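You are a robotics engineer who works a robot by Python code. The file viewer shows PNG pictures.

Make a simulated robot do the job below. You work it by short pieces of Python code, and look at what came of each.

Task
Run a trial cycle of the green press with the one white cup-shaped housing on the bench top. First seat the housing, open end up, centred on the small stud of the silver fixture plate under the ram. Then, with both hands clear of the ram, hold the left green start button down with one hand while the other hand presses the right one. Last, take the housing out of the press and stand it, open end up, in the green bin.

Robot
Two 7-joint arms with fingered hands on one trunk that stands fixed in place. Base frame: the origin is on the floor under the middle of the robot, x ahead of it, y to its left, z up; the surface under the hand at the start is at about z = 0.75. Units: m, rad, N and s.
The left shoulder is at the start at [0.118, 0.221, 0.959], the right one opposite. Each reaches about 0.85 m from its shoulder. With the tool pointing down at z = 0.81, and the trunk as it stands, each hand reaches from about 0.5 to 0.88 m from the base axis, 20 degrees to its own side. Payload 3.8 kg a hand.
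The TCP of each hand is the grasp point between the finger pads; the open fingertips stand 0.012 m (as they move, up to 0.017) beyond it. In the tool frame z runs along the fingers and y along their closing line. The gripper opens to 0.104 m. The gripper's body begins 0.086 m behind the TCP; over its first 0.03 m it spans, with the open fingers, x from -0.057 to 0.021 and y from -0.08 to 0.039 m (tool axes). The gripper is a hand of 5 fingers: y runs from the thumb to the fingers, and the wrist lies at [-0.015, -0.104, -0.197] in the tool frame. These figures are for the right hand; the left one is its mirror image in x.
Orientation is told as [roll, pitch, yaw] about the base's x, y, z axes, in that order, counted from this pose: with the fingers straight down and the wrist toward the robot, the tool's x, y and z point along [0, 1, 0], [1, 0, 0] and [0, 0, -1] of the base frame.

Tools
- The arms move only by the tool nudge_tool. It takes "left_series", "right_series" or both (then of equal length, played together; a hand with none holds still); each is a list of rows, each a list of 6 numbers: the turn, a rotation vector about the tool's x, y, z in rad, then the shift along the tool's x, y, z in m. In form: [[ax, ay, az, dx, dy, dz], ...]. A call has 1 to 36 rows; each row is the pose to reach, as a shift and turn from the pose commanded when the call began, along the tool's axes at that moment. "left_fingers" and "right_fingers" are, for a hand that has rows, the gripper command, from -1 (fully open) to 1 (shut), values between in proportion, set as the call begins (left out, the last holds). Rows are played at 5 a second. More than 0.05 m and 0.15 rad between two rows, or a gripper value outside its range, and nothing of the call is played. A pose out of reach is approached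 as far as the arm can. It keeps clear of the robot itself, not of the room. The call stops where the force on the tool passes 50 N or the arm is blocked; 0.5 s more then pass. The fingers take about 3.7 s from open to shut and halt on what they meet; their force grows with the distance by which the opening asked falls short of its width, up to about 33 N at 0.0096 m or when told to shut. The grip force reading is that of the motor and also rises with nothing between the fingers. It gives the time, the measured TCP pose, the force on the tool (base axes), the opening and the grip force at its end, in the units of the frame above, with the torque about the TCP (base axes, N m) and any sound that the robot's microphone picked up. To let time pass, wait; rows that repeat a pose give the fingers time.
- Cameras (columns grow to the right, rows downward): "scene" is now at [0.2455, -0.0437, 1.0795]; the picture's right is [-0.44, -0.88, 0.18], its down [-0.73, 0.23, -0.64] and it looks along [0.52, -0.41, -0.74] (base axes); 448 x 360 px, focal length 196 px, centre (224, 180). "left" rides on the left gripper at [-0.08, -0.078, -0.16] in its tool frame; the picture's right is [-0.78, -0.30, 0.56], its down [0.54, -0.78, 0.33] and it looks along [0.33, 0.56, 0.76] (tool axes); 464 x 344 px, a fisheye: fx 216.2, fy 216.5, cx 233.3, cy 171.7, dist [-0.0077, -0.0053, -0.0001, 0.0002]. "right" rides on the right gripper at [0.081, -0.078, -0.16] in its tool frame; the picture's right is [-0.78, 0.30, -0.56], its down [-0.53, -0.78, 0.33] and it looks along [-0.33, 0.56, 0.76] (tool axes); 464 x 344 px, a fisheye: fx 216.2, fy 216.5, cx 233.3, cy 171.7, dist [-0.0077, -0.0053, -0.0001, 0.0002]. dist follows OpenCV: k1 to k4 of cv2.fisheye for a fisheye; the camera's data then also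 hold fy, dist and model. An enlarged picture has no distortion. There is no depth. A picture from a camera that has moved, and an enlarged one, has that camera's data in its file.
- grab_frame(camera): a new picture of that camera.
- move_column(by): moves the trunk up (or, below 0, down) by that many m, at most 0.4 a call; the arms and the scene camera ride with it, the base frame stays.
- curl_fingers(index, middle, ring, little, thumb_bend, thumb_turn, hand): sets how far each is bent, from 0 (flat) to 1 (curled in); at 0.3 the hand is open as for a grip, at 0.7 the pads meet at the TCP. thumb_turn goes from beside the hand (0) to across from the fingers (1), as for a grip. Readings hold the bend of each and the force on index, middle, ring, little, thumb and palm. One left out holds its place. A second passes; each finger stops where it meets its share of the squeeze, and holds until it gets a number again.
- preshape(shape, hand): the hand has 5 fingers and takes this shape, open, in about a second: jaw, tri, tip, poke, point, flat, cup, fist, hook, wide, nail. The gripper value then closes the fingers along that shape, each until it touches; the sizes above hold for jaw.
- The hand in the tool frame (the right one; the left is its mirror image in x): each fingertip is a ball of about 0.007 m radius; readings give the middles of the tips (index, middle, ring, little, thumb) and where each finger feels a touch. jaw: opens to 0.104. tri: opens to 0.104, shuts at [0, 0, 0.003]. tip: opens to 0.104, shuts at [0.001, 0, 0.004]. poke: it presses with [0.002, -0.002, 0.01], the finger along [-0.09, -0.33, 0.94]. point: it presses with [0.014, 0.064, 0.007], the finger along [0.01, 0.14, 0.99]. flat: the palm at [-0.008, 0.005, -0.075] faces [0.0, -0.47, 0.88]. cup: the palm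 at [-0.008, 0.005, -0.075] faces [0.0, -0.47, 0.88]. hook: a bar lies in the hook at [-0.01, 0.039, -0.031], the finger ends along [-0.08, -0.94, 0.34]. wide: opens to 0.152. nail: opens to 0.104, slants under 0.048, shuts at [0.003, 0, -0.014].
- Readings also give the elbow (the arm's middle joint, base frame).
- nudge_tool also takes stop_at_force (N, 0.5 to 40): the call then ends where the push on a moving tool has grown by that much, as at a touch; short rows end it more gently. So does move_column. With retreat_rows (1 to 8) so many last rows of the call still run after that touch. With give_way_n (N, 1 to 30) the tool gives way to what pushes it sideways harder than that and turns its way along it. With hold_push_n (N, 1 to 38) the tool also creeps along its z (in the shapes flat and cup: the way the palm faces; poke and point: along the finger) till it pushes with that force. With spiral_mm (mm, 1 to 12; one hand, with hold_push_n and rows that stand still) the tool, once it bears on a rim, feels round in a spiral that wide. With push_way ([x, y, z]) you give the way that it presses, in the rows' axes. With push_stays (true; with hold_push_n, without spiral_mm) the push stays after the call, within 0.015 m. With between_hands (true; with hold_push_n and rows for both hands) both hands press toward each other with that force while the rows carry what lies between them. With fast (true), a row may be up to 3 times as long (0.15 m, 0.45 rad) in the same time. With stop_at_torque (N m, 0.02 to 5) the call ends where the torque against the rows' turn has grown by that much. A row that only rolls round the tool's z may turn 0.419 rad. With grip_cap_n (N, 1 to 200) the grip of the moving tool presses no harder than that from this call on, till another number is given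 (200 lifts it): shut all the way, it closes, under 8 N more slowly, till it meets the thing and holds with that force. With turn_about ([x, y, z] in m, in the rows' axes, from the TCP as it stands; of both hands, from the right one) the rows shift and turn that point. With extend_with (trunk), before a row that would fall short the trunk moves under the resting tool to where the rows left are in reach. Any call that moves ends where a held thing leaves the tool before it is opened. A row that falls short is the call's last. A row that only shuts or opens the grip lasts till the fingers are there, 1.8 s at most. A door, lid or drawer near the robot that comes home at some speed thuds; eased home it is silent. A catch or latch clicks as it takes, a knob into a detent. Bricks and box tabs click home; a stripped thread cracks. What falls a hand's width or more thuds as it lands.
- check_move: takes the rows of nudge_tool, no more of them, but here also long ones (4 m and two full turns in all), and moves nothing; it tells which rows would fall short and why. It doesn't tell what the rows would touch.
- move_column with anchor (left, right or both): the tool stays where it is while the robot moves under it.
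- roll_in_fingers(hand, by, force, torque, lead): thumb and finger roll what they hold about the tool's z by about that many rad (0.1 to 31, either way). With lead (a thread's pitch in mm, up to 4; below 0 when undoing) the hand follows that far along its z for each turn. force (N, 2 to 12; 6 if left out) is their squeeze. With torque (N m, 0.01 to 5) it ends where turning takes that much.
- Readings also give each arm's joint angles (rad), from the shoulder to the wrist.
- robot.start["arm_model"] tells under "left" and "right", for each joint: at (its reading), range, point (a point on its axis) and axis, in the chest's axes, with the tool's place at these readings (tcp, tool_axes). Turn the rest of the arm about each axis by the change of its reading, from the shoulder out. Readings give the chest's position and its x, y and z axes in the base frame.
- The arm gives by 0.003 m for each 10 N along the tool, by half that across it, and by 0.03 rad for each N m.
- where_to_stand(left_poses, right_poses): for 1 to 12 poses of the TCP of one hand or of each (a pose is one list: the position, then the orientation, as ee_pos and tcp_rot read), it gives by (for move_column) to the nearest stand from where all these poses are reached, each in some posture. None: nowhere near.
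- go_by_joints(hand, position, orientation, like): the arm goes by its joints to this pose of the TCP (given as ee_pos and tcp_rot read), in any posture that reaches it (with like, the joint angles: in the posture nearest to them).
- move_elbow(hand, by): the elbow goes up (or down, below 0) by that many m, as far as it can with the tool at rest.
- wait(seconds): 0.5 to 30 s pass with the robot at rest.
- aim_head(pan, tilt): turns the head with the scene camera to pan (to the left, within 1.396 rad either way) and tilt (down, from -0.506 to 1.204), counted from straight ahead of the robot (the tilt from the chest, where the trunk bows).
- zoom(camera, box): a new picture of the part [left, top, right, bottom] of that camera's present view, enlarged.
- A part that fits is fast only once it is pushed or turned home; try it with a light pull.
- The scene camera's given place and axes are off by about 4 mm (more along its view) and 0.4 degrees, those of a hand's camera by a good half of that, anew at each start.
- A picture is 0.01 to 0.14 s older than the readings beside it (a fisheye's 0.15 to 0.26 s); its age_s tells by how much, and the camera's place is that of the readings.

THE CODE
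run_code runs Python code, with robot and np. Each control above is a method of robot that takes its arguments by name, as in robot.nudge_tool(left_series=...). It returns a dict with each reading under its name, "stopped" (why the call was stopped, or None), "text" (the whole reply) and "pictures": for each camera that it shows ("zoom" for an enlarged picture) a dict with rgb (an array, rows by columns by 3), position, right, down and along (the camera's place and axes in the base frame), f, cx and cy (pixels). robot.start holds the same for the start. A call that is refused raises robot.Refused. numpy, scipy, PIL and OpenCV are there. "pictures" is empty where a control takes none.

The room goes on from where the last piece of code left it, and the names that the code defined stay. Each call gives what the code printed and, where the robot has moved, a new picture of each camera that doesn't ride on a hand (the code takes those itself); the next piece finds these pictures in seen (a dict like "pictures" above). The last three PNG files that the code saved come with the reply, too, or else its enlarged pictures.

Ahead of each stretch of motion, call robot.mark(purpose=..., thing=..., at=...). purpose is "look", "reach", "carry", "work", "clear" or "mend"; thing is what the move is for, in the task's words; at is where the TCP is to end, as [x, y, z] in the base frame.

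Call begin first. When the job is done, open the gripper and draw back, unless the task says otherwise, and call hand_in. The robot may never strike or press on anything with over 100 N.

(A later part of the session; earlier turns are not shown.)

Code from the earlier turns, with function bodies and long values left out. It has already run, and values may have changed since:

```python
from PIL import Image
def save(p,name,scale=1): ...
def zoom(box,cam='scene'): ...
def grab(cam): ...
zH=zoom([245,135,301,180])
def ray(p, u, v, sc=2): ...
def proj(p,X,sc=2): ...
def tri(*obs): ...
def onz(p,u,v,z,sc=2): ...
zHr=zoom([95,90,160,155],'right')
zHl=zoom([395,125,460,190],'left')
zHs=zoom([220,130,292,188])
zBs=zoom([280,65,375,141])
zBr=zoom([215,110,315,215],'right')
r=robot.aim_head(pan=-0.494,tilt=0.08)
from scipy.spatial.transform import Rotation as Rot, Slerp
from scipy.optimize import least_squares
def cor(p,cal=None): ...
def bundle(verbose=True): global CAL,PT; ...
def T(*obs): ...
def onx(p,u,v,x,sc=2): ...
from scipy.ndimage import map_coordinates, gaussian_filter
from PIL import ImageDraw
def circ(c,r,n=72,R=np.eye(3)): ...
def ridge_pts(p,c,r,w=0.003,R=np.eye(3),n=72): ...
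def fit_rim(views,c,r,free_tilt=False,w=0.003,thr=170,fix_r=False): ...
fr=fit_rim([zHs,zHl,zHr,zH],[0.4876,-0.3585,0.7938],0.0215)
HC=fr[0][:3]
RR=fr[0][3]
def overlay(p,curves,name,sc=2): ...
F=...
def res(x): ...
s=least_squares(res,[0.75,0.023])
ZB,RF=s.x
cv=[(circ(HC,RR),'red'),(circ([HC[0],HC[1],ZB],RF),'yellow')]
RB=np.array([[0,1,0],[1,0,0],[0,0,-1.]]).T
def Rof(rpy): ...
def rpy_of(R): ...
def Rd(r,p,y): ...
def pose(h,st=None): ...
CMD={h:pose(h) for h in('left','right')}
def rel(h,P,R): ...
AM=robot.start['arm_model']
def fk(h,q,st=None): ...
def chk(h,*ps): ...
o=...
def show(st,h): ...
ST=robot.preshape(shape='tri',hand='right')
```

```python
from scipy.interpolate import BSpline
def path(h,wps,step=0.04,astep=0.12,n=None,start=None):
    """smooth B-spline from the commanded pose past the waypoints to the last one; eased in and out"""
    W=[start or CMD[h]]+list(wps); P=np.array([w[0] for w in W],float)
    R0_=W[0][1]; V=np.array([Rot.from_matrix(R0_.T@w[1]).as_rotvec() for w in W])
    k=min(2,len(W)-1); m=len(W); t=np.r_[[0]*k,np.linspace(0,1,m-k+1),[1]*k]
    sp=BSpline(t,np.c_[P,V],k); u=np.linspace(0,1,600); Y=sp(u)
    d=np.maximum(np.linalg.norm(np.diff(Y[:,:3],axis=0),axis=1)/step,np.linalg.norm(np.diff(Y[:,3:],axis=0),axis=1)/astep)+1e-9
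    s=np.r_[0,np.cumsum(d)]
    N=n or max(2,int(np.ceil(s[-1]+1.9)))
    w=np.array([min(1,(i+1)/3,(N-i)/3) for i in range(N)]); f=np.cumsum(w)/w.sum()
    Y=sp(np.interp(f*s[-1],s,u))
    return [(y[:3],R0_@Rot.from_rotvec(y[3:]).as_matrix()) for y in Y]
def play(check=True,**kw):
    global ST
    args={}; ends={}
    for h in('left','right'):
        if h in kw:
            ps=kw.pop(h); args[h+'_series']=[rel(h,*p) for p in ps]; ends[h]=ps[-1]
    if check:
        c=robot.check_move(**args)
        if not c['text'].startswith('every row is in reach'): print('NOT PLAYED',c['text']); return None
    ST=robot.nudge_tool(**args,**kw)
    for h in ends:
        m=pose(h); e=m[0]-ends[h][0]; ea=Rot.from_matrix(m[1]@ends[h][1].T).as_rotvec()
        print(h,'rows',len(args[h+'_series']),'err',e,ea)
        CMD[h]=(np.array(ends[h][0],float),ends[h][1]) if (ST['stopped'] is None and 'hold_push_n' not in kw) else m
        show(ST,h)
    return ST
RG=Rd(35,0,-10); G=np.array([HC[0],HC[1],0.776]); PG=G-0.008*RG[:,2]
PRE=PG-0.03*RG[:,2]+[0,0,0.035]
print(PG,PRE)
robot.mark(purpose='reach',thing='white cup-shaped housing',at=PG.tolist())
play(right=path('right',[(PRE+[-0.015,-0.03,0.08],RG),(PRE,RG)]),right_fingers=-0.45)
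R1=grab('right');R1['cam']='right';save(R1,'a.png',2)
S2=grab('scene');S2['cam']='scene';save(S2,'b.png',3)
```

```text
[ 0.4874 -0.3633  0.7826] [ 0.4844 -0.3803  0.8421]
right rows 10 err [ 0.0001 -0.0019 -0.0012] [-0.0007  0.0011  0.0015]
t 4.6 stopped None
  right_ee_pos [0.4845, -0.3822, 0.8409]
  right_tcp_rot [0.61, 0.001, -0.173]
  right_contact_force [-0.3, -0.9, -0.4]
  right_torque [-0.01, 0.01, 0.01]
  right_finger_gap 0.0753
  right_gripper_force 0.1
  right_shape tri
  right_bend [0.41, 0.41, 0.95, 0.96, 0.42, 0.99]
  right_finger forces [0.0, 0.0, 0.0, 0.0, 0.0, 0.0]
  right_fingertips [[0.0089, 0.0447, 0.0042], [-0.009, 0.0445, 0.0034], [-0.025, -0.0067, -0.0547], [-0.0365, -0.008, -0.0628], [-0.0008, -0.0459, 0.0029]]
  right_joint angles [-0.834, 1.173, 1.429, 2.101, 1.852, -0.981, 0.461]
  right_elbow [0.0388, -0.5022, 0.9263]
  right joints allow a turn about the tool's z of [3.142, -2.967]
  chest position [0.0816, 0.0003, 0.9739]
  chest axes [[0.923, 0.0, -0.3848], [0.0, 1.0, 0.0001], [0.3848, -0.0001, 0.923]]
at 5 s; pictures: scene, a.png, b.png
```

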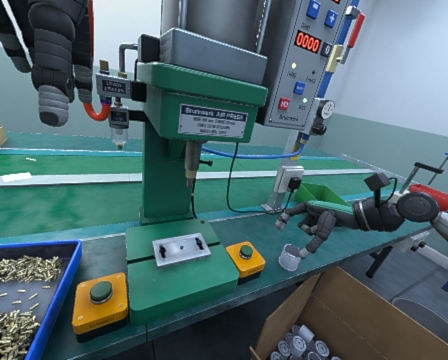

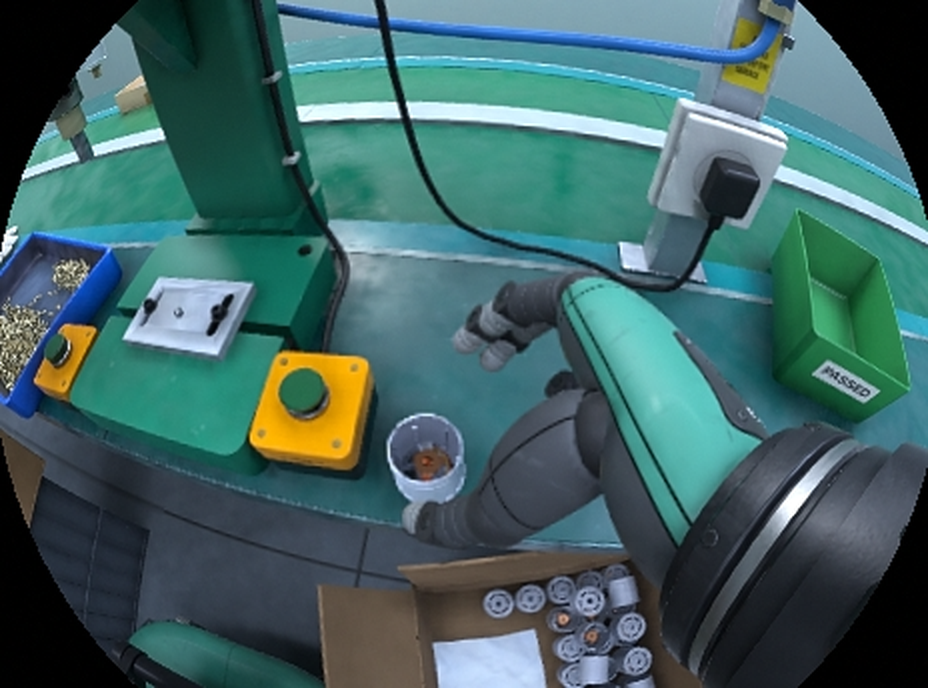

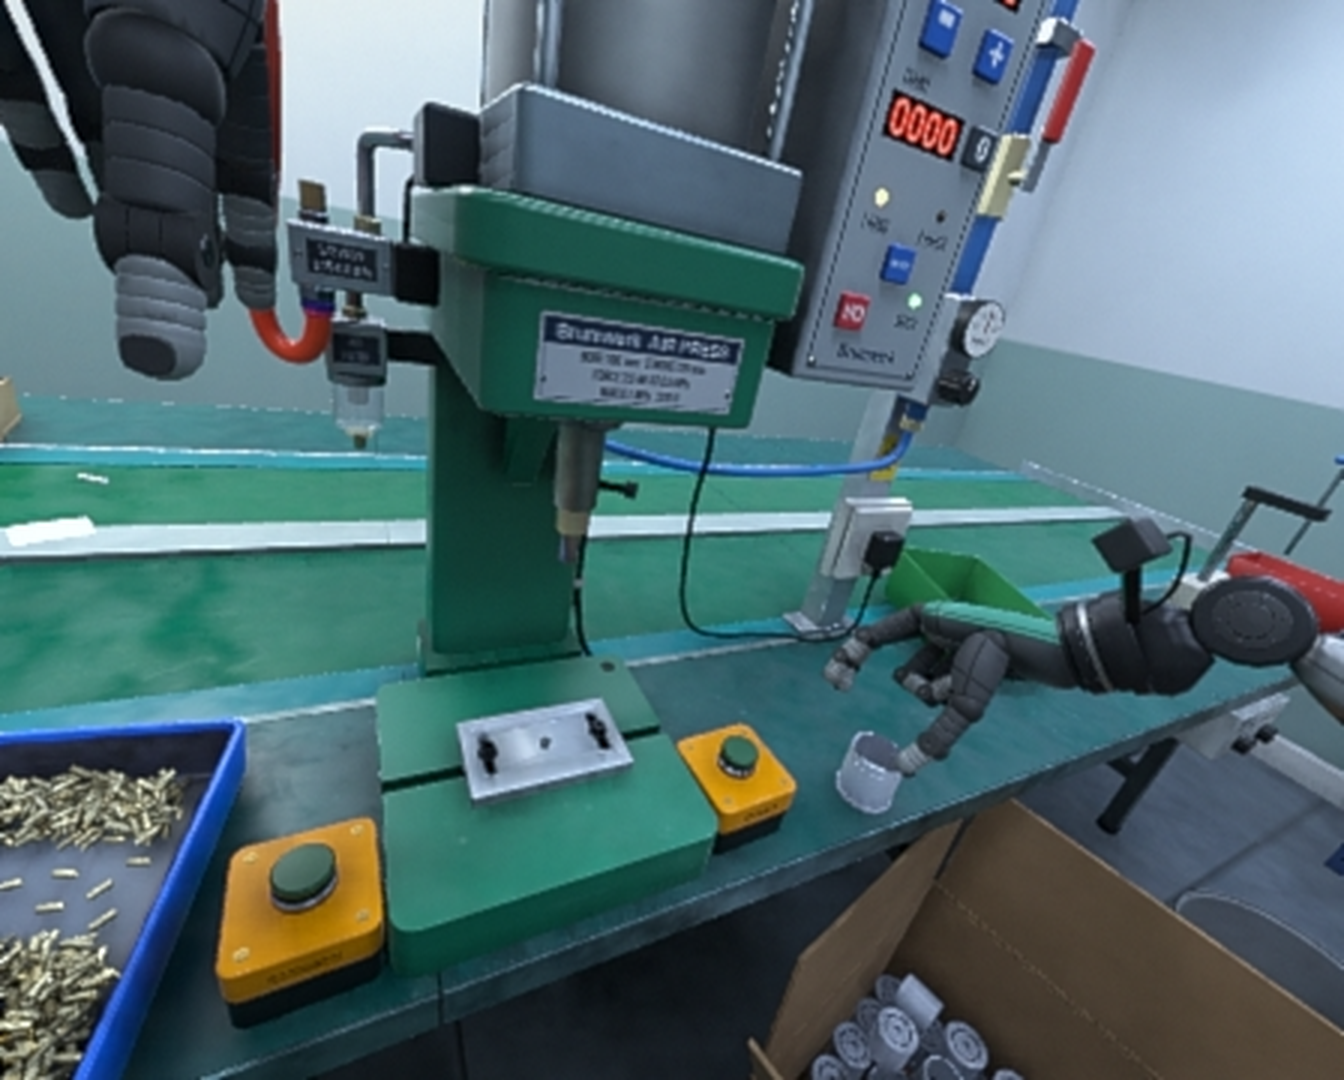

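```python
def zoom(box,cam='scene'):
    q=robot.zoom(camera=cam,box=[float(b) for b in box])['pictures']['zoom']; q['cam']=cam; return q
def grab(cam):
    q=robot.grab_frame(camera=cam)['pictures'][cam]; q['cam']=cam; return q
def zat(cam,X,half):
    p=grab(cam); u,v=proj(cor(p),X,1); H,W=p['rgb'].shape[:2]; hv=half*(0.8 if cam=='scene' else 1)
    return zoom([max(0,u-half),max(0,v-hv),min(W,u+half),min(H,v+hv)],cam)
g,e=T((S2,877,753,3),(R1,425,446)); print(g,e)
a1=zat('scene',g-[0,0,0.015],34); a2=zat('right',g-[0,0,0.01],42)
f=fit_rim([a1,a2],g,RR,True); print(f)
f=fit_rim([a1,a2],g,RR); print(f)
print(fit_rim([a2],f[0][:3],RR,fix_r=True),fit_rim([a1],f[0][:3],RR,fix_r=True))
H2=f[0][:3]
cv=[(circ(H2,RR),'red'),(circ([H2[0],H2[1],ZB],RF),'yellow')]
overlay(a1,cv,'a.png');overlay(a2,cv,'b.png')
zP2=zat('right',PT['stud'],42); save(zP2,'c.png',2)
zB2=zoom([378,98,460,216],'right')
zK2=zat('right',PT['btnR'],45)
zHand=zoom([330,160,448,255])
print({k:proj(cor(zP2),PT[k]) for k in ('stud','FL','FR','BL','BR','boltL','boltR')})
```

```text
[ 0.4687 -0.3689  0.8297] [0.0079 0.0079]
(array([ 0.4781, -0.3745,  0.8217,  0.0181,  0.0056, -0.0047]), 74, np.float64(0.026465980271186962))
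(array([ 0.4781, -0.3745,  0.8217,  0.0181,  0.    , -0.    ]), 74, np.float64(0.02901635313138501))
Traceback (most recent call last):
  File "code15", line 13, in <module>
    print(fit_rim([a2],f[0][:3],RR,fix_r=True),fit_rim([a1],f[0][:3],RR,fix_r=True))
                                               ~~~~~~~^^^^^^^^^^^^^^^^^^^^^^^^^^^^^
  File "code11", line 25, in fit_rim
    s=least_squares(res,x,loss='cauchy',x_scale=0.001); x=s.x
  File "code11", line 23, in res
    t=((x[:3]-O)@n)/(D@n); P=O+D*t[:,None]
        ~~~~~^~
ValueError: operands could not be broadcast together with shapes (3,) (0,)
at 5 s; pictures: 042_zoom.png, 044_zoom.png
```

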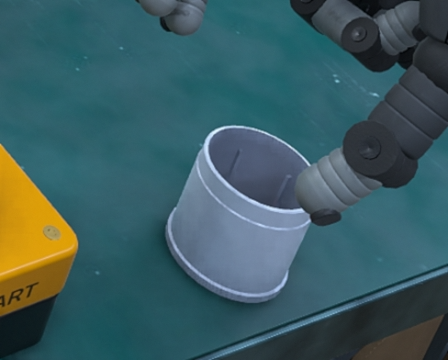

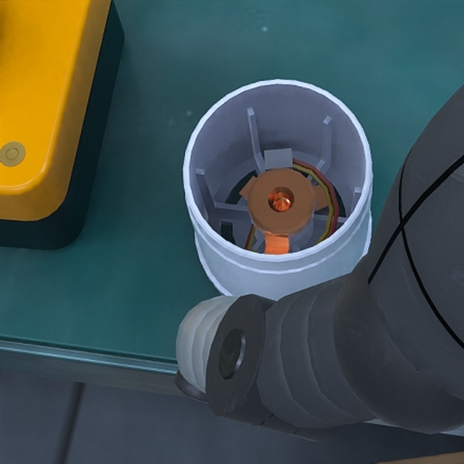

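```python
print('R1',onz(cor(R1),425,446,HC[2]),'S2',onz(cor(S2),877,753,HC[2],3))
print('a1',onz(cor(a1),260,168,HC[2],1),'a2',onz(cor(a2),278,170,HC[2],1))
g=onz(cor(a2),278,170,HC[2],1)
a1=zat('scene',g-[0,0,0.015],34); a2=zat('right',g-[0,0,0.01],42)
f=fit_rim([a1,a2],g,RR,True); print(f)
f=fit_rim([a1,a2],g,RR); print(f)
H2=f[0][:3]
cv=[(circ(H2,RR),'red'),(circ([H2[0],H2[1],ZB],RF),'yellow')]
overlay(a1,cv,'a.png');overlay(a2,cv,'b.png')
zP2=zat('right',PT['stud'],42); save(zP2,'c.png',2)
print(R1['position'],a2['position'])
print({k:proj(cor(zP2),PT[k]) for k in ('stud','FL','FR','BL','BR','boltL','boltR')})
```

```text
R1 [ 0.4909 -0.3616  0.7934] S2 [ 0.4849 -0.4084  0.7934]
a1 [ 0.4842 -0.4107  0.7934] a2 [ 0.4874 -0.3721  0.7934]
(array([ 0.4888, -0.3717,  0.793 ,  0.0206,  0.0005, -0.0092]), 79, np.float64(0.04055849645455933))
(array([ 0.4888, -0.3717,  0.793 ,  0.0206, -0.    , -0.    ]), 79, np.float64(0.040480181373786506))
[ 0.4037 -0.3932  1.0189] [ 0.4038 -0.3932  1.0189]
{'stud': array([565.7106, 489.4045]), 'FL': array([268.0927, 589.608 ]), 'FR': array([754.6183, 644.2857]), 'BL': array([465.9313, 367.0191]), 'BR': array([895.7236, 411.3704]), 'boltL': array([406.5139, 453.7446]), 'boltR': array([744.9304, 490.2463])}
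at 5 s; pictures: a.png, b.png, c.png
```

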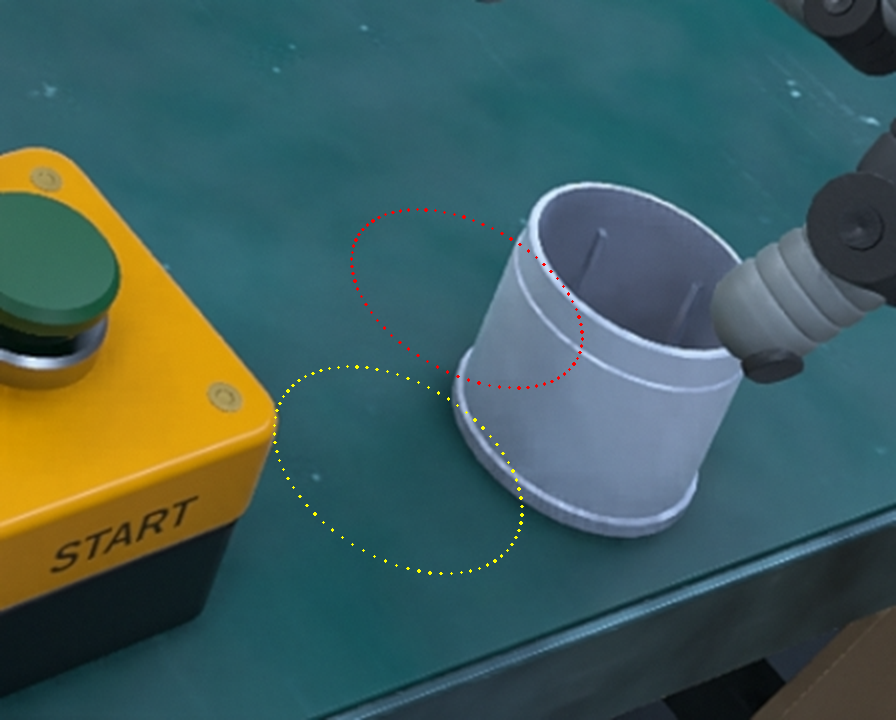

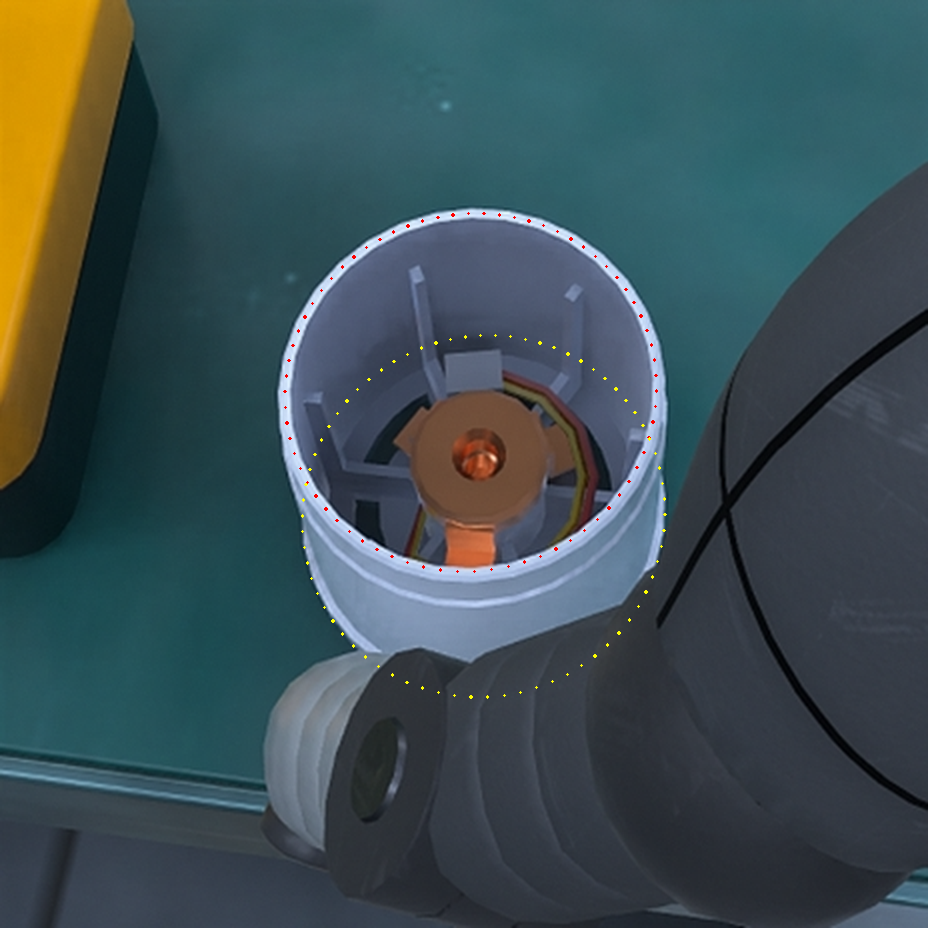

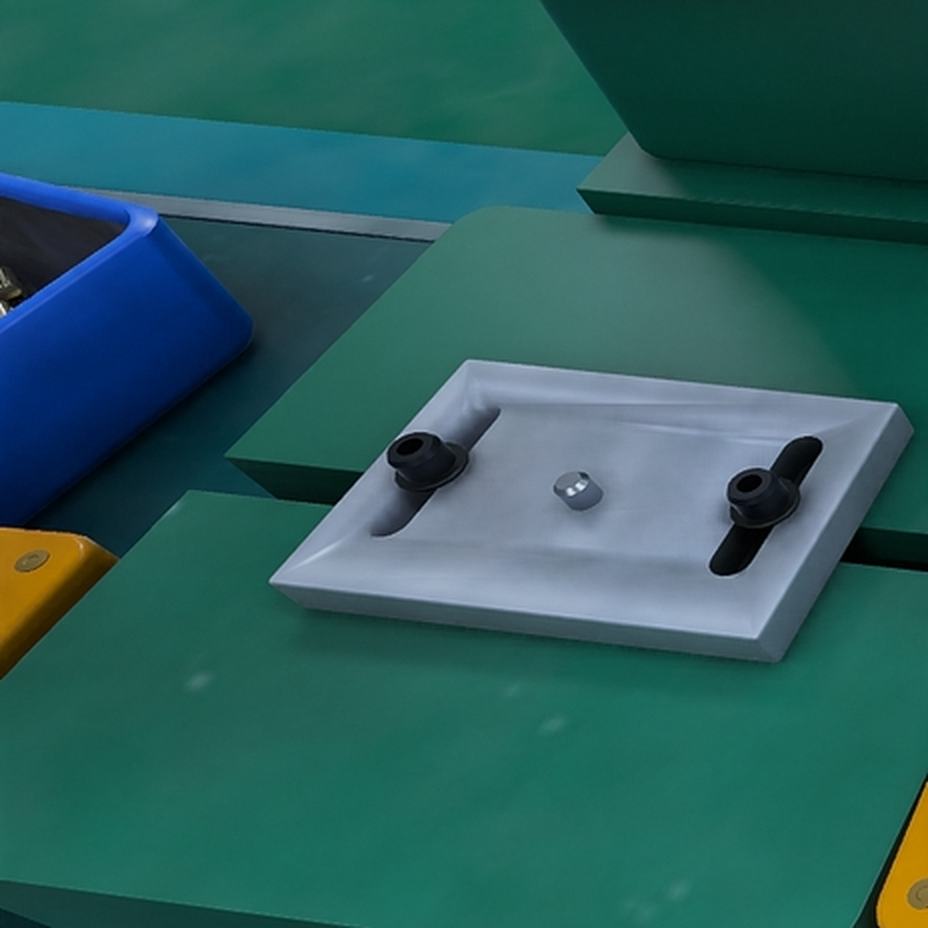

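```python
ST=robot.wait(seconds=0.5); show(ST,'right')
g=onz(cor(a1),645,270,HC[2]); print(g)
a1=zat('scene',g-[0,0,0.015],34); a2=zat('right',g-[0,0,0.01],50)
try:
    f=fit_rim([a1],g,RR,fix_r=True); print(f); H2=f[0][:3]
    f=fit_rim([a1,a2],g,RR,fix_r=True); print(f); H2=f[0][:3]
except Exception as e: print(e); H2=g
cv=[(circ(H2,RR),'red'),(circ([H2[0],H2[1],ZB],RF),'yellow')]
overlay(a1,cv,'a.png');overlay(a2,cv,'b.png')
zP2=zat('right',PT['stud'],42); overlay(zP2,[(np.array([PT[k] for k in ('stud','FL','FR','BL','BR','boltL','boltR')]),'red')],'c.png')
zB2=zoom([378,98,460,216],'right')
zK2=zat('right',PT['btnR'],45)
zHand=zoom([330,160,448,255]); ST_hand=dict(ST)
```

```text
t 5.5 stopped None
  right_ee_pos [0.4846, -0.3823, 0.8413]
  right_tcp_rot [0.61, -0.001, -0.173]
  right_contact_force [0.5, 0.1, 0.1]
  right_mean force [0.28, 0.11, -0.03]
  right_torque [0.0, -0.01, 0.03]
  right_finger_gap 0.0753
  right_gripper_force 0.2
  right_shape tri
  right_bend [0.41, 0.41, 0.95, 0.96, 0.42, 0.99]
  right_finger forces [0.1, 0.0, 0.0, 0.0, 0.0, 0.0]
  right_fingertips [[0.0089, 0.0447, 0.0042], [-0.009, 0.0445, 0.0034], [-0.025, -0.0067, -0.0547], [-0.0365, -0.008, -0.0628], [-0.0008, -0.0459, 0.0029]]
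  right_joint angles [-0.834, 1.173, 1.429, 2.103, 1.852, -0.981, 0.461]
  right_elbow [0.0388, -0.5022, 0.9263]
  chest position [0.0816, 0.0003, 0.9739]
  chest axes [[0.923, 0.0, -0.3848], [0.0, 1.0, 0.0001], [0.3848, -0.0001, 0.923]]
[ 0.4836 -0.4109  0.7934]
(array([ 0.4843, -0.4157,  0.7926,  0.0207, -0.    , -0.    ]), 36, np.float64(0.05795046007731411))
(array([ 0.484 , -0.4152,  0.7931,  0.0207, -0.    , -0.    ]), 52, np.float64(0.11975894006770182))
at 5 s; pictures: scene, a.png, b.png, c.png
```

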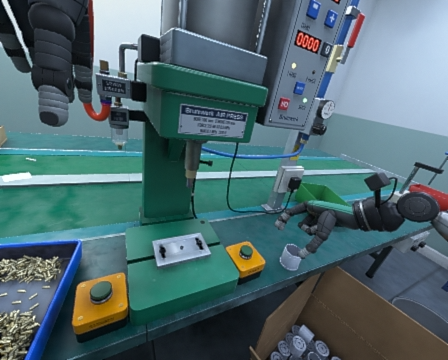

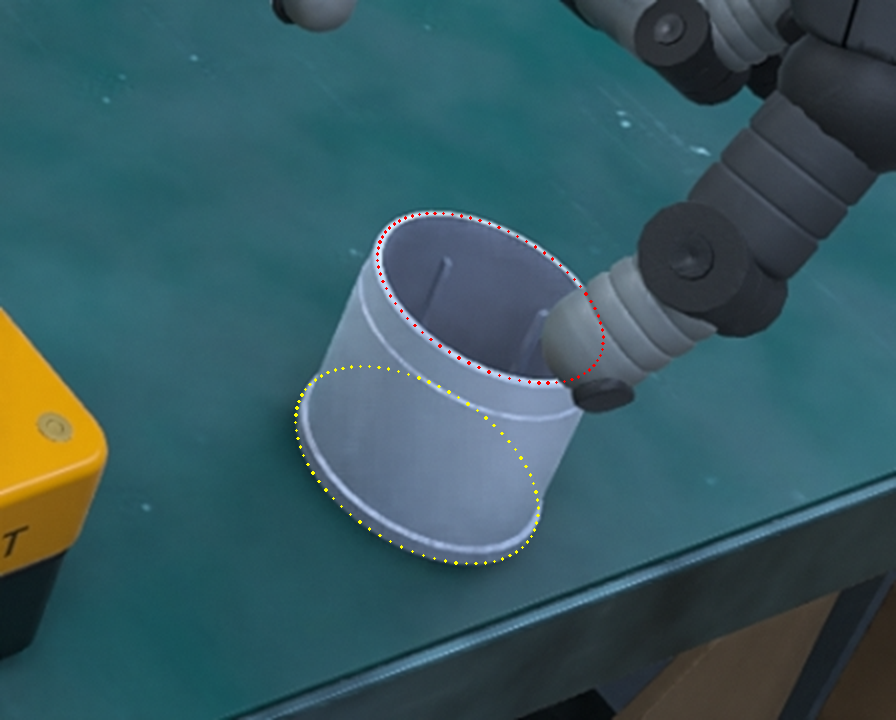

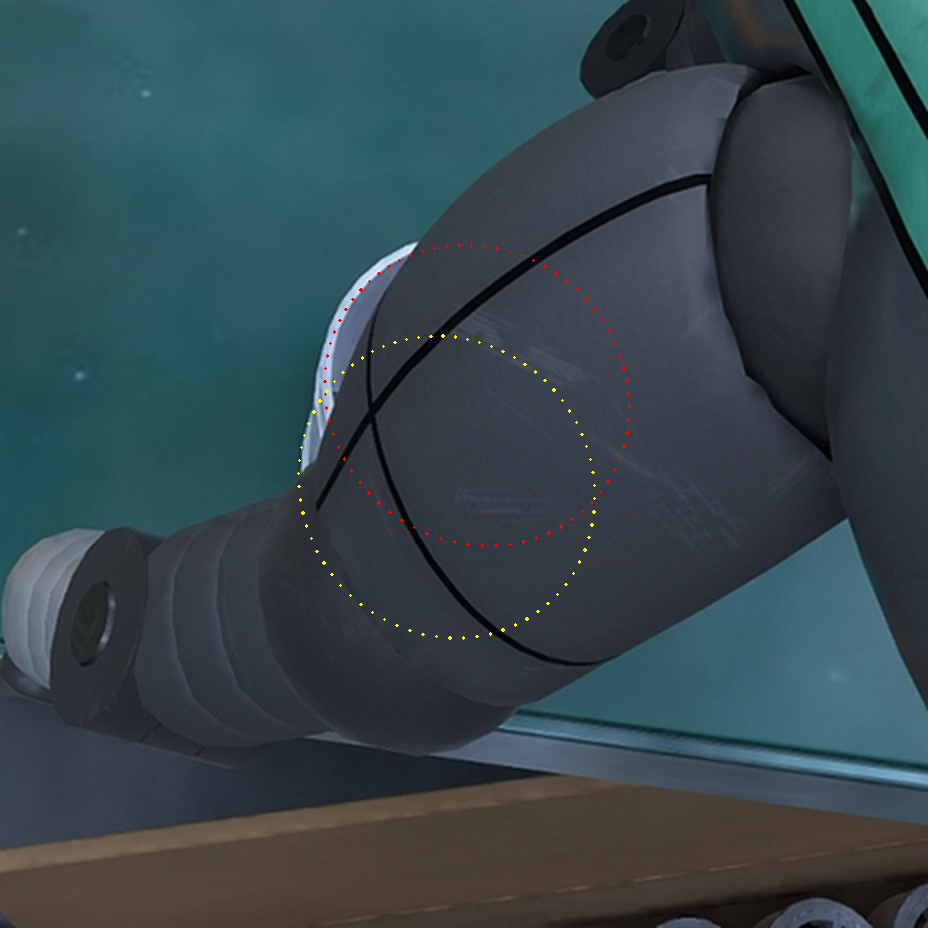

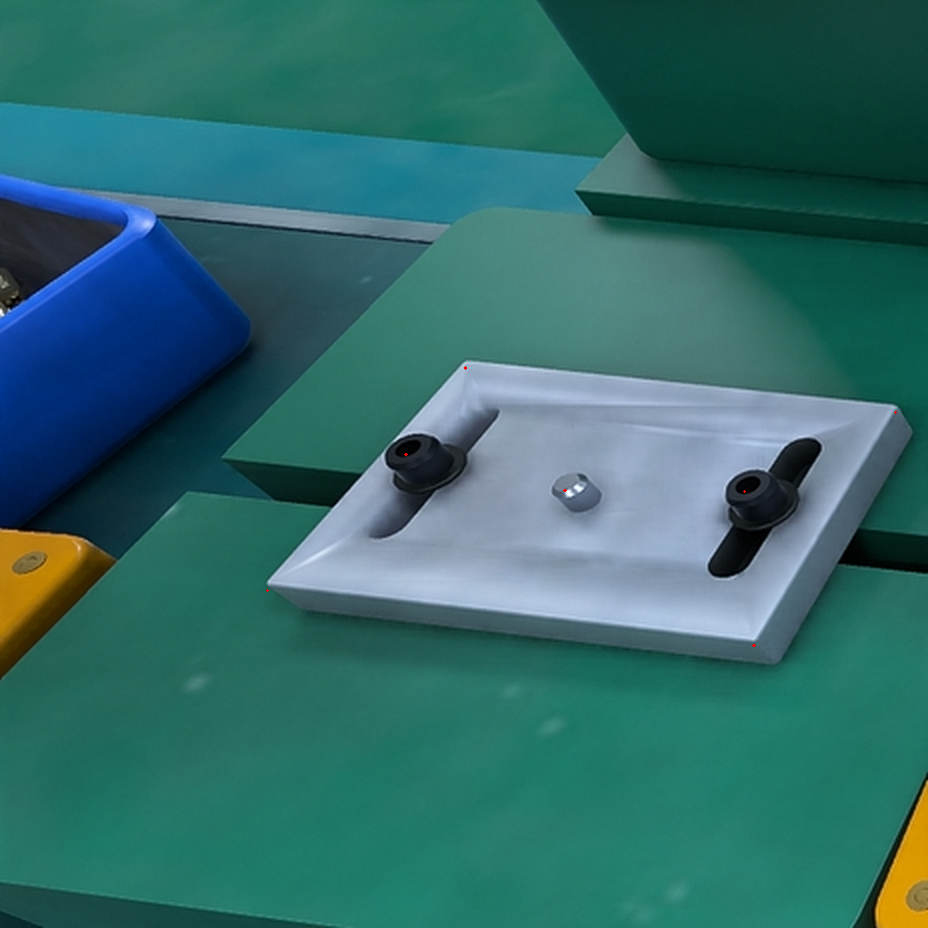

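```python
save(zB2,'a.png',2);save(zK2,'b.png',2)
p_,R_=pose('right')
overlay(zHand,[(p_+np.array([[0.081,-0.078,-0.16],[-0.015,-0.104,-0.197],[0,0,0],[-0.015,-0.072,-0.153]]+ST['right_fingertips'])@R_.T,'red')],'c.png')
```

```text
at 5 s; pictures: a.png, b.png, c.png
```

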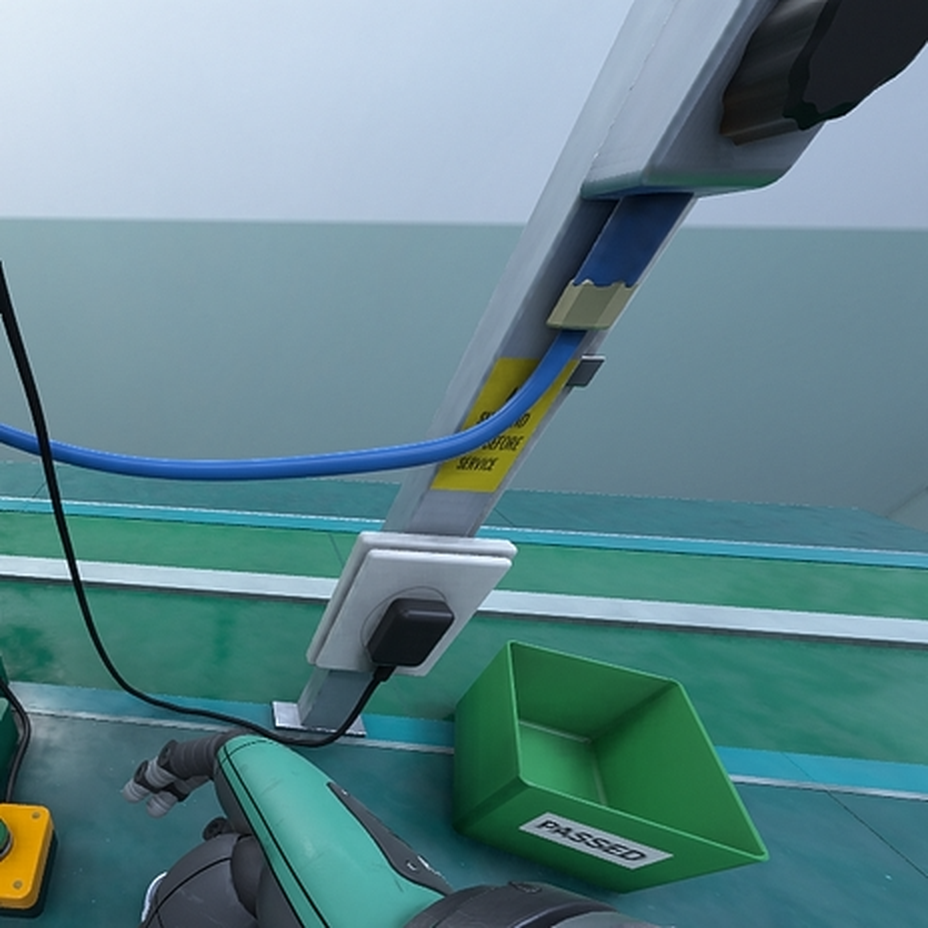

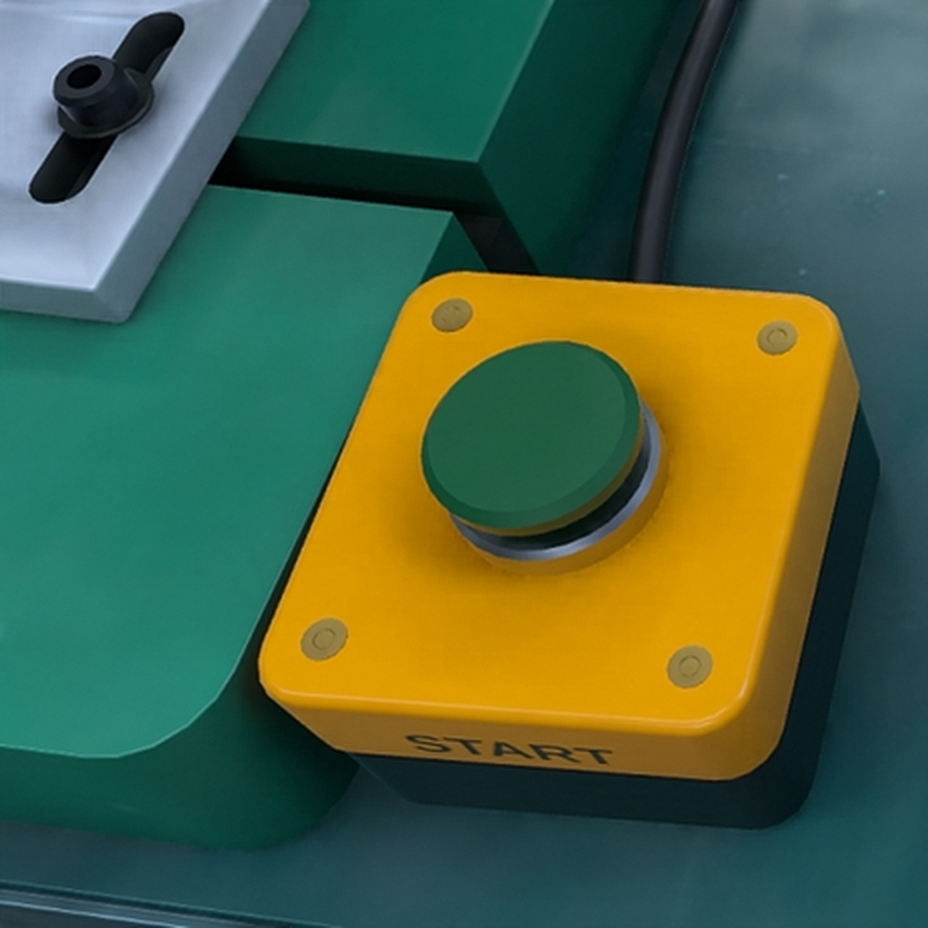

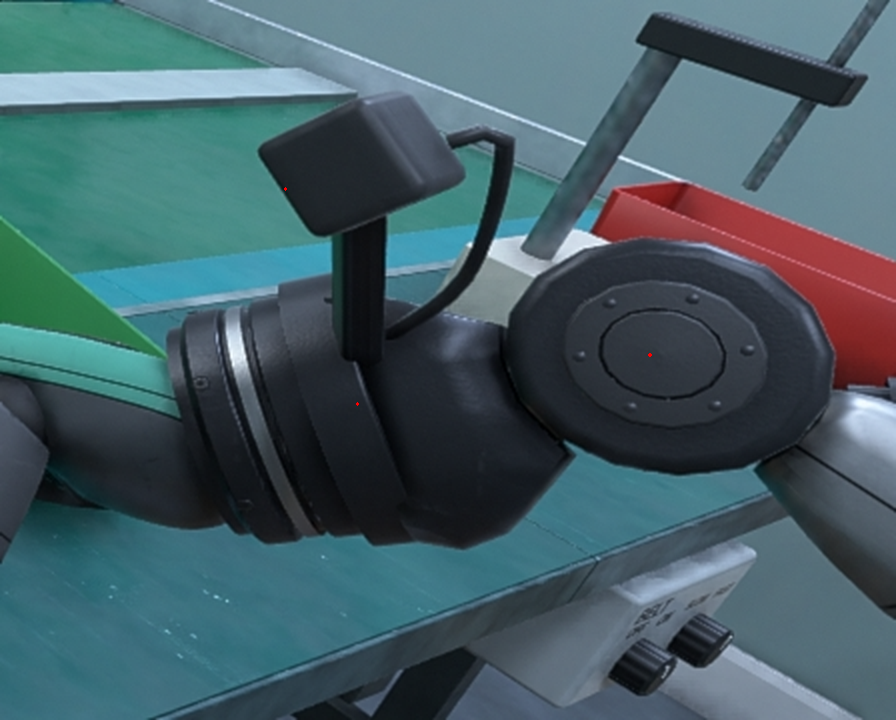

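```python
print('bin',[T((zBs,*a),(zB2,*b)) for a,b in [((275,160),(511,643)),((537,203),(677,681)),((784,452),(768,859)),((470,414),(521,781))]])
RG=Rd(43,0,-15); G=np.array([0.4843,-0.4152,0.776]); PG=G-0.004*RG[:,2]
robot.mark(purpose='reach',thing='white cup-shaped housing',at=PG.tolist())
ps=path('right',[(PG+[-0.003,-0.010,0.055],RG),(PG,RG)],step=0.022)
for q in ps: print(q[0])
play(right=ps)
g=np.array([G[0],G[1],HC[2]])
a1=zat('scene',g-[0,0,0.015],34); a2=zat('right',g-[0,0,0.01],60)
f=fit_rim([a2],g,RR,fix_r=True); print(f); H3=f[0][:3]
p_,R_=pose('right'); tips=p_+np.array(ST['right_fingertips'])@R_.T; print(tips)
cv=[(circ(H3,RR),'red'),(tips,'yellow')]
overlay(a1,cv,'a.png');overlay(a2,cv,'b.png')
```

```text
bin [(array([ 0.7503, -0.6981,  0.8304]), array([0.0003, 0.0003])), (array([ 0.7124, -0.8139,  0.8289]), array([0.0006, 0.0006])), (array([ 0.5438, -0.7565,  0.8249]), array([0.0004, 0.0004])), (array([ 0.5846, -0.6356,  0.8263]), array([0.0008, 0.0008]))]
[ 0.4839 -0.3871  0.8406]
[ 0.4829 -0.4001  0.8353]
[ 0.4823 -0.4145  0.8203]
[ 0.4826 -0.4195  0.7999]
[ 0.4832 -0.4189  0.7859]
[ 0.4836 -0.4178  0.7789]
right rows 6 err [-0.0011 -0.0012  0.0014] [-0.0005  0.0001 -0.0042]
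t 7.3 stopped None
  right_ee_pos [0.4825, -0.419, 0.7803]
  right_tcp_rot [0.75, 0.0, -0.266]
  right_contact_force [-0.2, 0.1, 0.0]
  right_torque [-0.02, -0.05, 0.0]
  right_finger_gap 0.0753
  right_gripper_force 0.1
  right_shape tri
  right_bend [0.41, 0.41, 0.95, 0.96, 0.42, 0.99]
  right_finger forces [0.0, 0.1, 0.0, 0.0, 0.0, 0.0]
  right_fingertips [[0.0089, 0.0447, 0.0042], [-0.009, 0.0445, 0.0034], [-0.025, -0.0067, -0.0547], [-0.0365, -0.008, -0.0628], [-0.0008, -0.0459, 0.0029]]
  right_joint angles [-0.798, 1.079, 1.197, 2.002, 1.962, -0.813, 0.276]
  right_elbow [0.0156, -0.4902, 0.9072]
  right joints allow a turn about the tool's z of [2.967, -2.269]
  chest position [0.0815, 0.0003, 0.9739]
  chest axes [[0.923, 0.0, -0.3847], [0.0, 1.0, 0.0001], [0.3847, -0.0001, 0.923]]
(array([ 0.484 , -0.4154,  0.7923,  0.0207,  0.    , -0.    ]), 72, np.float64(0.04951674344395515))
[[ 0.5281 -0.4217  0.7833]
 [ 0.5243 -0.4348  0.7717]
 [ 0.4614 -0.4709  0.8033]
 [ 0.4565 -0.484   0.8014]
 [ 0.4386 -0.4056  0.7776]]
at 7 s; pictures: scene, a.png, b.png
```

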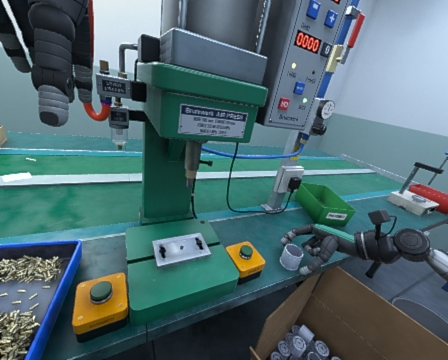

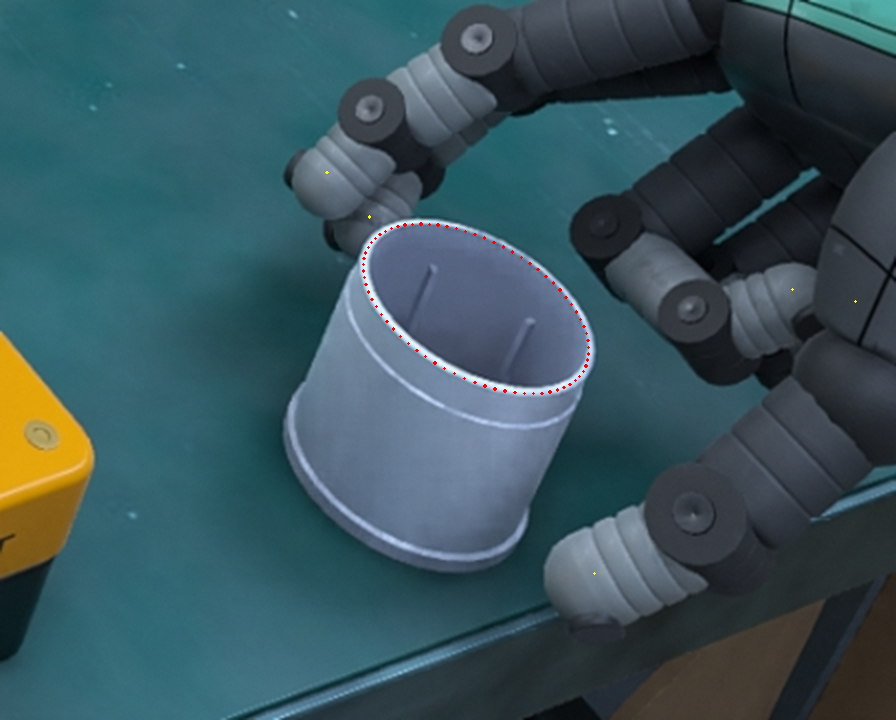

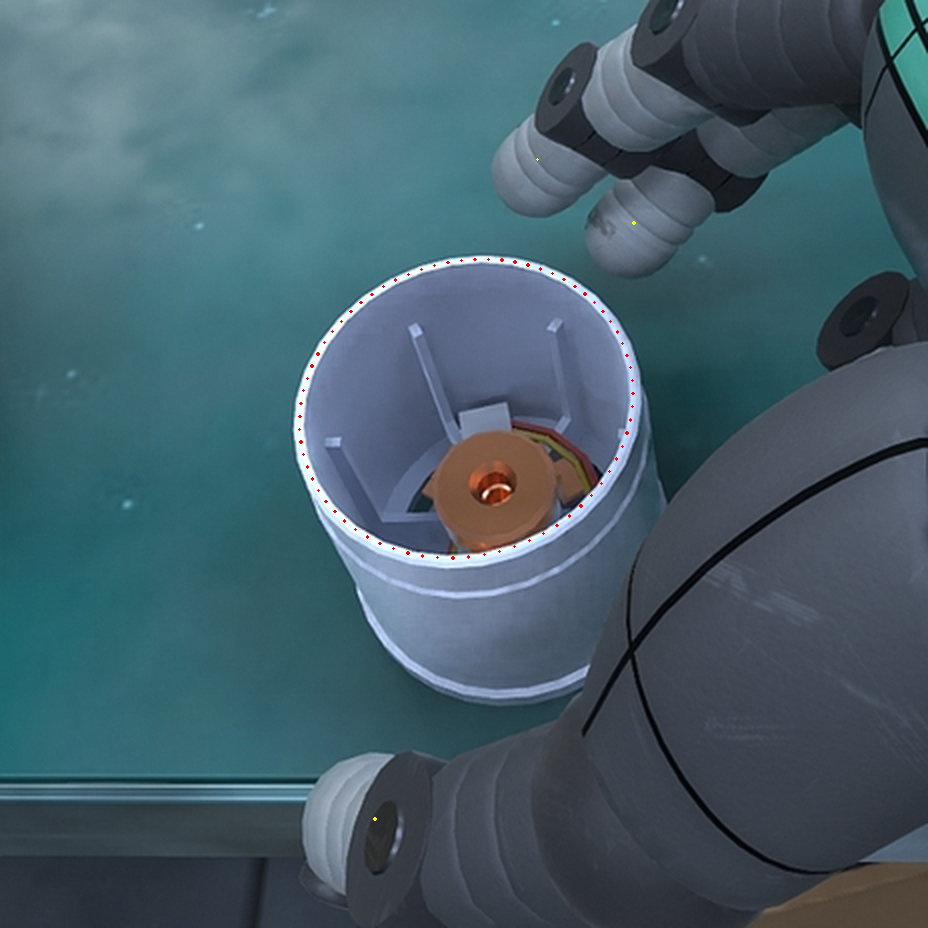

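```python
PG2=PG+[0.001,0.0012,-0.0015]
play(right=[(PG2,RG)]*7,right_fingers=1,grip_cap_n=16)
def look_h(g,save_=True,half=55):
    global a1,a2
    a1=zat('scene',g-[0,0,0.015],34); a2=zat('right',g-[0,0,0.01],half)
    f=fit_rim([a2],g,RR,True,fix_r=True); print('hand cam',f)
    try: print('scene',fit_rim([a1],f[0][:3],RR,True,fix_r=True)); print('both',fit_rim([a1,a2],f[0][:3],RR,True,fix_r=True))
    except Exception as e: print(e)
    c=f[0][:3]; Rh=Rot.from_rotvec([f[0][4],f[0][5],0]).as_matrix()
    cv=[(circ(c,RR,R=Rh),'red'),(circ(c-0.0433*Rh[:,2],RF,R=Rh),'yellow')]
    if save_: overlay(a1,cv,'a.png');overlay(a2,cv,'b.png')
    return c,Rh
c,Rh=look_h(H3)
```

```text
right rows 7 err [ 0.0005 -0.0012 -0.0008] [-0.0031  0.0019 -0.0042]
t 9.1 stopped None
  right_ee_pos [0.4851, -0.4178, 0.7766]
  right_tcp_rot [0.747, 0.001, -0.266]
  right_contact_force [-0.7, 0.6, -0.6]
  right_mean force [0.31, 0.01, 0.01]
  right_torque [0.02, 0.03, -0.01]
  right_finger_gap 0.0378
  right_gripper_force 10.8
  right_shape tri
  right_bend [0.56, 0.56, 0.95, 0.96, 0.54, 1.0]
  right_finger forces [1.5, 1.6, 0.1, 0.1, 2.9, 0.0]
  right_fingertips [[0.009, 0.0245, 0.0033], [-0.0086, 0.0245, 0.0046], [-0.025, -0.0067, -0.0547], [-0.0357, -0.0072, -0.0623], [0.0001, -0.0294, 0.0028]]
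  right_touch [[0.0062, 0.0197, 0.0028], [-0.0084, 0.0186, 0.006], None, None, [0.0014, -0.0234, 0.0036]]
  right_joint angles [-0.796, 1.084, 1.19, 1.998, 1.962, -0.808, 0.276]
  right_elbow [0.0187, -0.4921, 0.9084]
  right joints allow a turn about the tool's z of [2.967, -2.269]
  chest position [0.0816, 0.0003, 0.9739]
  chest axes [[0.923, 0.0, -0.3848], [0.0, 1.0, 0.0001], [0.3848, -0.0001, 0.923]]
hand cam (array([ 0.4827, -0.4137,  0.793 ,  0.0207,  0.0016, -0.0081]), 72, np.float64(0.030231431052588076))
scene (array([ 0.4834, -0.4156,  0.792 ,  0.0207, -0.0059, -0.0029]), 55, np.float64(0.07038675973106492))
both (array([ 0.4824, -0.4138,  0.7935,  0.0207,  0.0011,  0.0001]), 127, np.float64(0.05579566131137283))
at 9 s; pictures: scene, a.png, b.png
```

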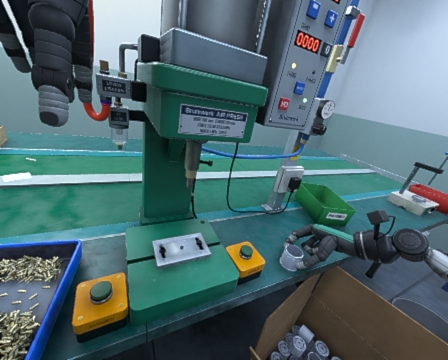

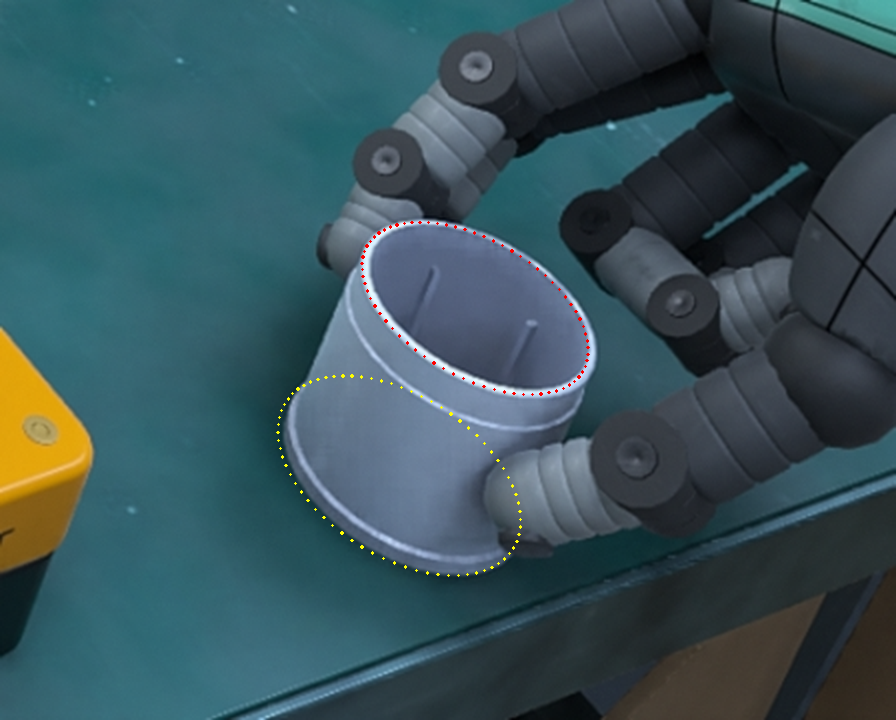

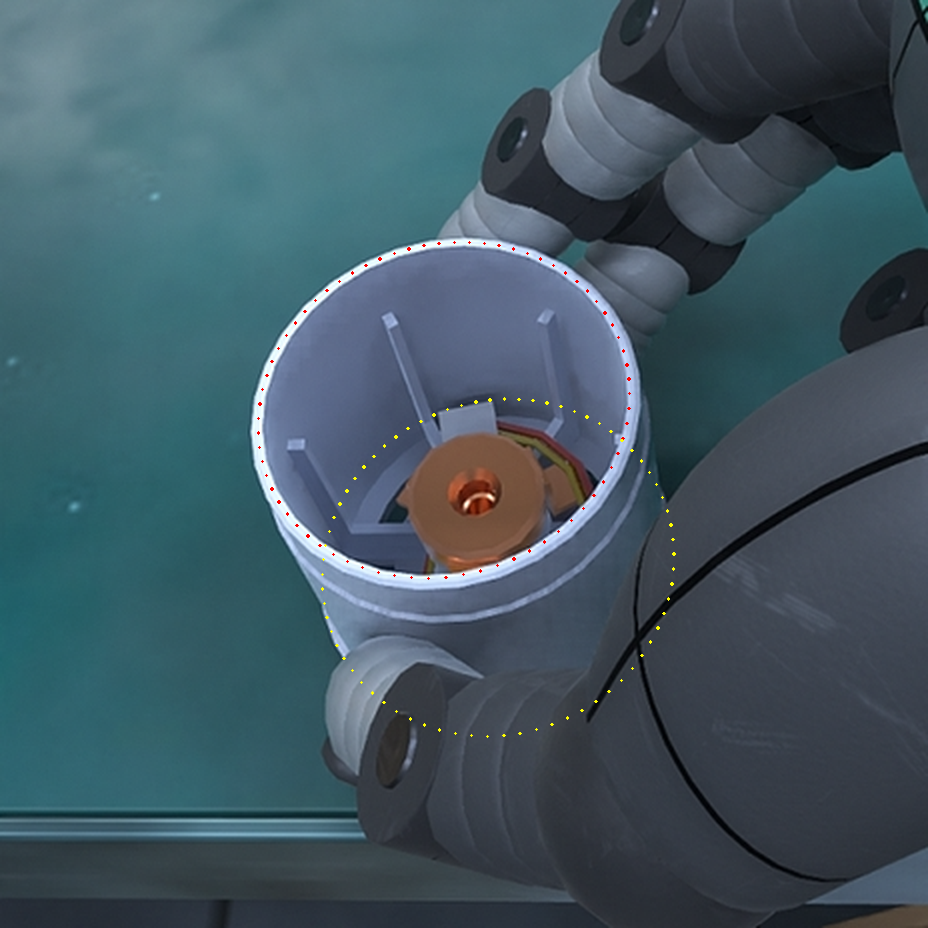

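```python
p_,R_=pose('right')
foot_t=R_.T@(np.array([0.4828,-0.4142,0.750])-p_); print(foot_t)
RS=Rd(43,0,-22); STUD=PT['stud'].copy(); ZP=0.8011
HOV=np.array([STUD[0],STUD[1],0.816])-RS@foot_t; print(HOV)
robot.mark(purpose='carry',thing='white cup-shaped housing',at=(HOV-[0,0,0.015]).tolist())
p0=CMD['right'][0]
ps=path('right',[([p0[0],p0[1]+0.002,0.864],RG),([0.487,-0.29,0.868],Rd(43,0,-18)),([0.495,HOV[1]-0.005,0.855],RS),(HOV,RS)],step=0.032)
ps=[(p0+[0,0,0.001],RG)]+ps
for q in ps: print(q[0])
play(right=ps)
p_,R_=pose('right')
c,Rh=look_h(p_+R_@foot_t+[0,0,0.0433],half=85)
S3=grab('scene');save(S3,'c.png',3)
```

```text
[-0.016  -0.0031  0.0215]
[ 0.5558 -0.1574  0.8426]
[ 0.4846 -0.4166  0.7784]
[ 0.4846 -0.4162  0.7873]
[ 0.4846 -0.4138  0.807 ]
[ 0.4848 -0.4044  0.8351]
[ 0.4852 -0.3848  0.8569]
[ 0.4857 -0.3567  0.8657]
[ 0.4864 -0.327   0.8665]
[ 0.4874 -0.2973  0.8661]
[ 0.4887 -0.2677  0.8648]
[ 0.4903 -0.2381  0.8626]
[ 0.4934 -0.2087  0.8595]
[ 0.5051 -0.182   0.8548]
[ 0.5276 -0.1642  0.8487]
[ 0.5462 -0.1587  0.8446]
[ 0.5558 -0.1574  0.8426]
NOT PLAYED right hand would fall short: row 11, 12 (row 11: joint 4 at its end (1 is at the shoulder); short by 0.016 m and 0.017 rad; another posture of the arm reaches the last pose; with extend_with the robot looks for a place from which the rows are in reach)
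right fingertips at the last pose, as now bent (base frame): [[0.582, -0.159, 0.846], [0.577, -0.171, 0.833], [0.528, -0.207, 0.866], [0.522, -0.218, 0.863], [0.529, -0.145, 0.84]]
hand cam (array([ 0.482 , -0.4139,  0.7942,  0.0207,  0.0016,  0.0081]), 58, np.float64(0.06100100745538503))
scene (array([ 0.4833, -0.4154,  0.7921,  0.0207, -0.0039, -0.0026]), 54, np.float64(0.06375739872386751))
both (array([ 0.4823, -0.4138,  0.7936,  0.0207, -0.0002, -0.0023]), 113, np.float64(0.07909729163655364))
at 9 s; pictures: scene, a.png, b.png, c.png
```

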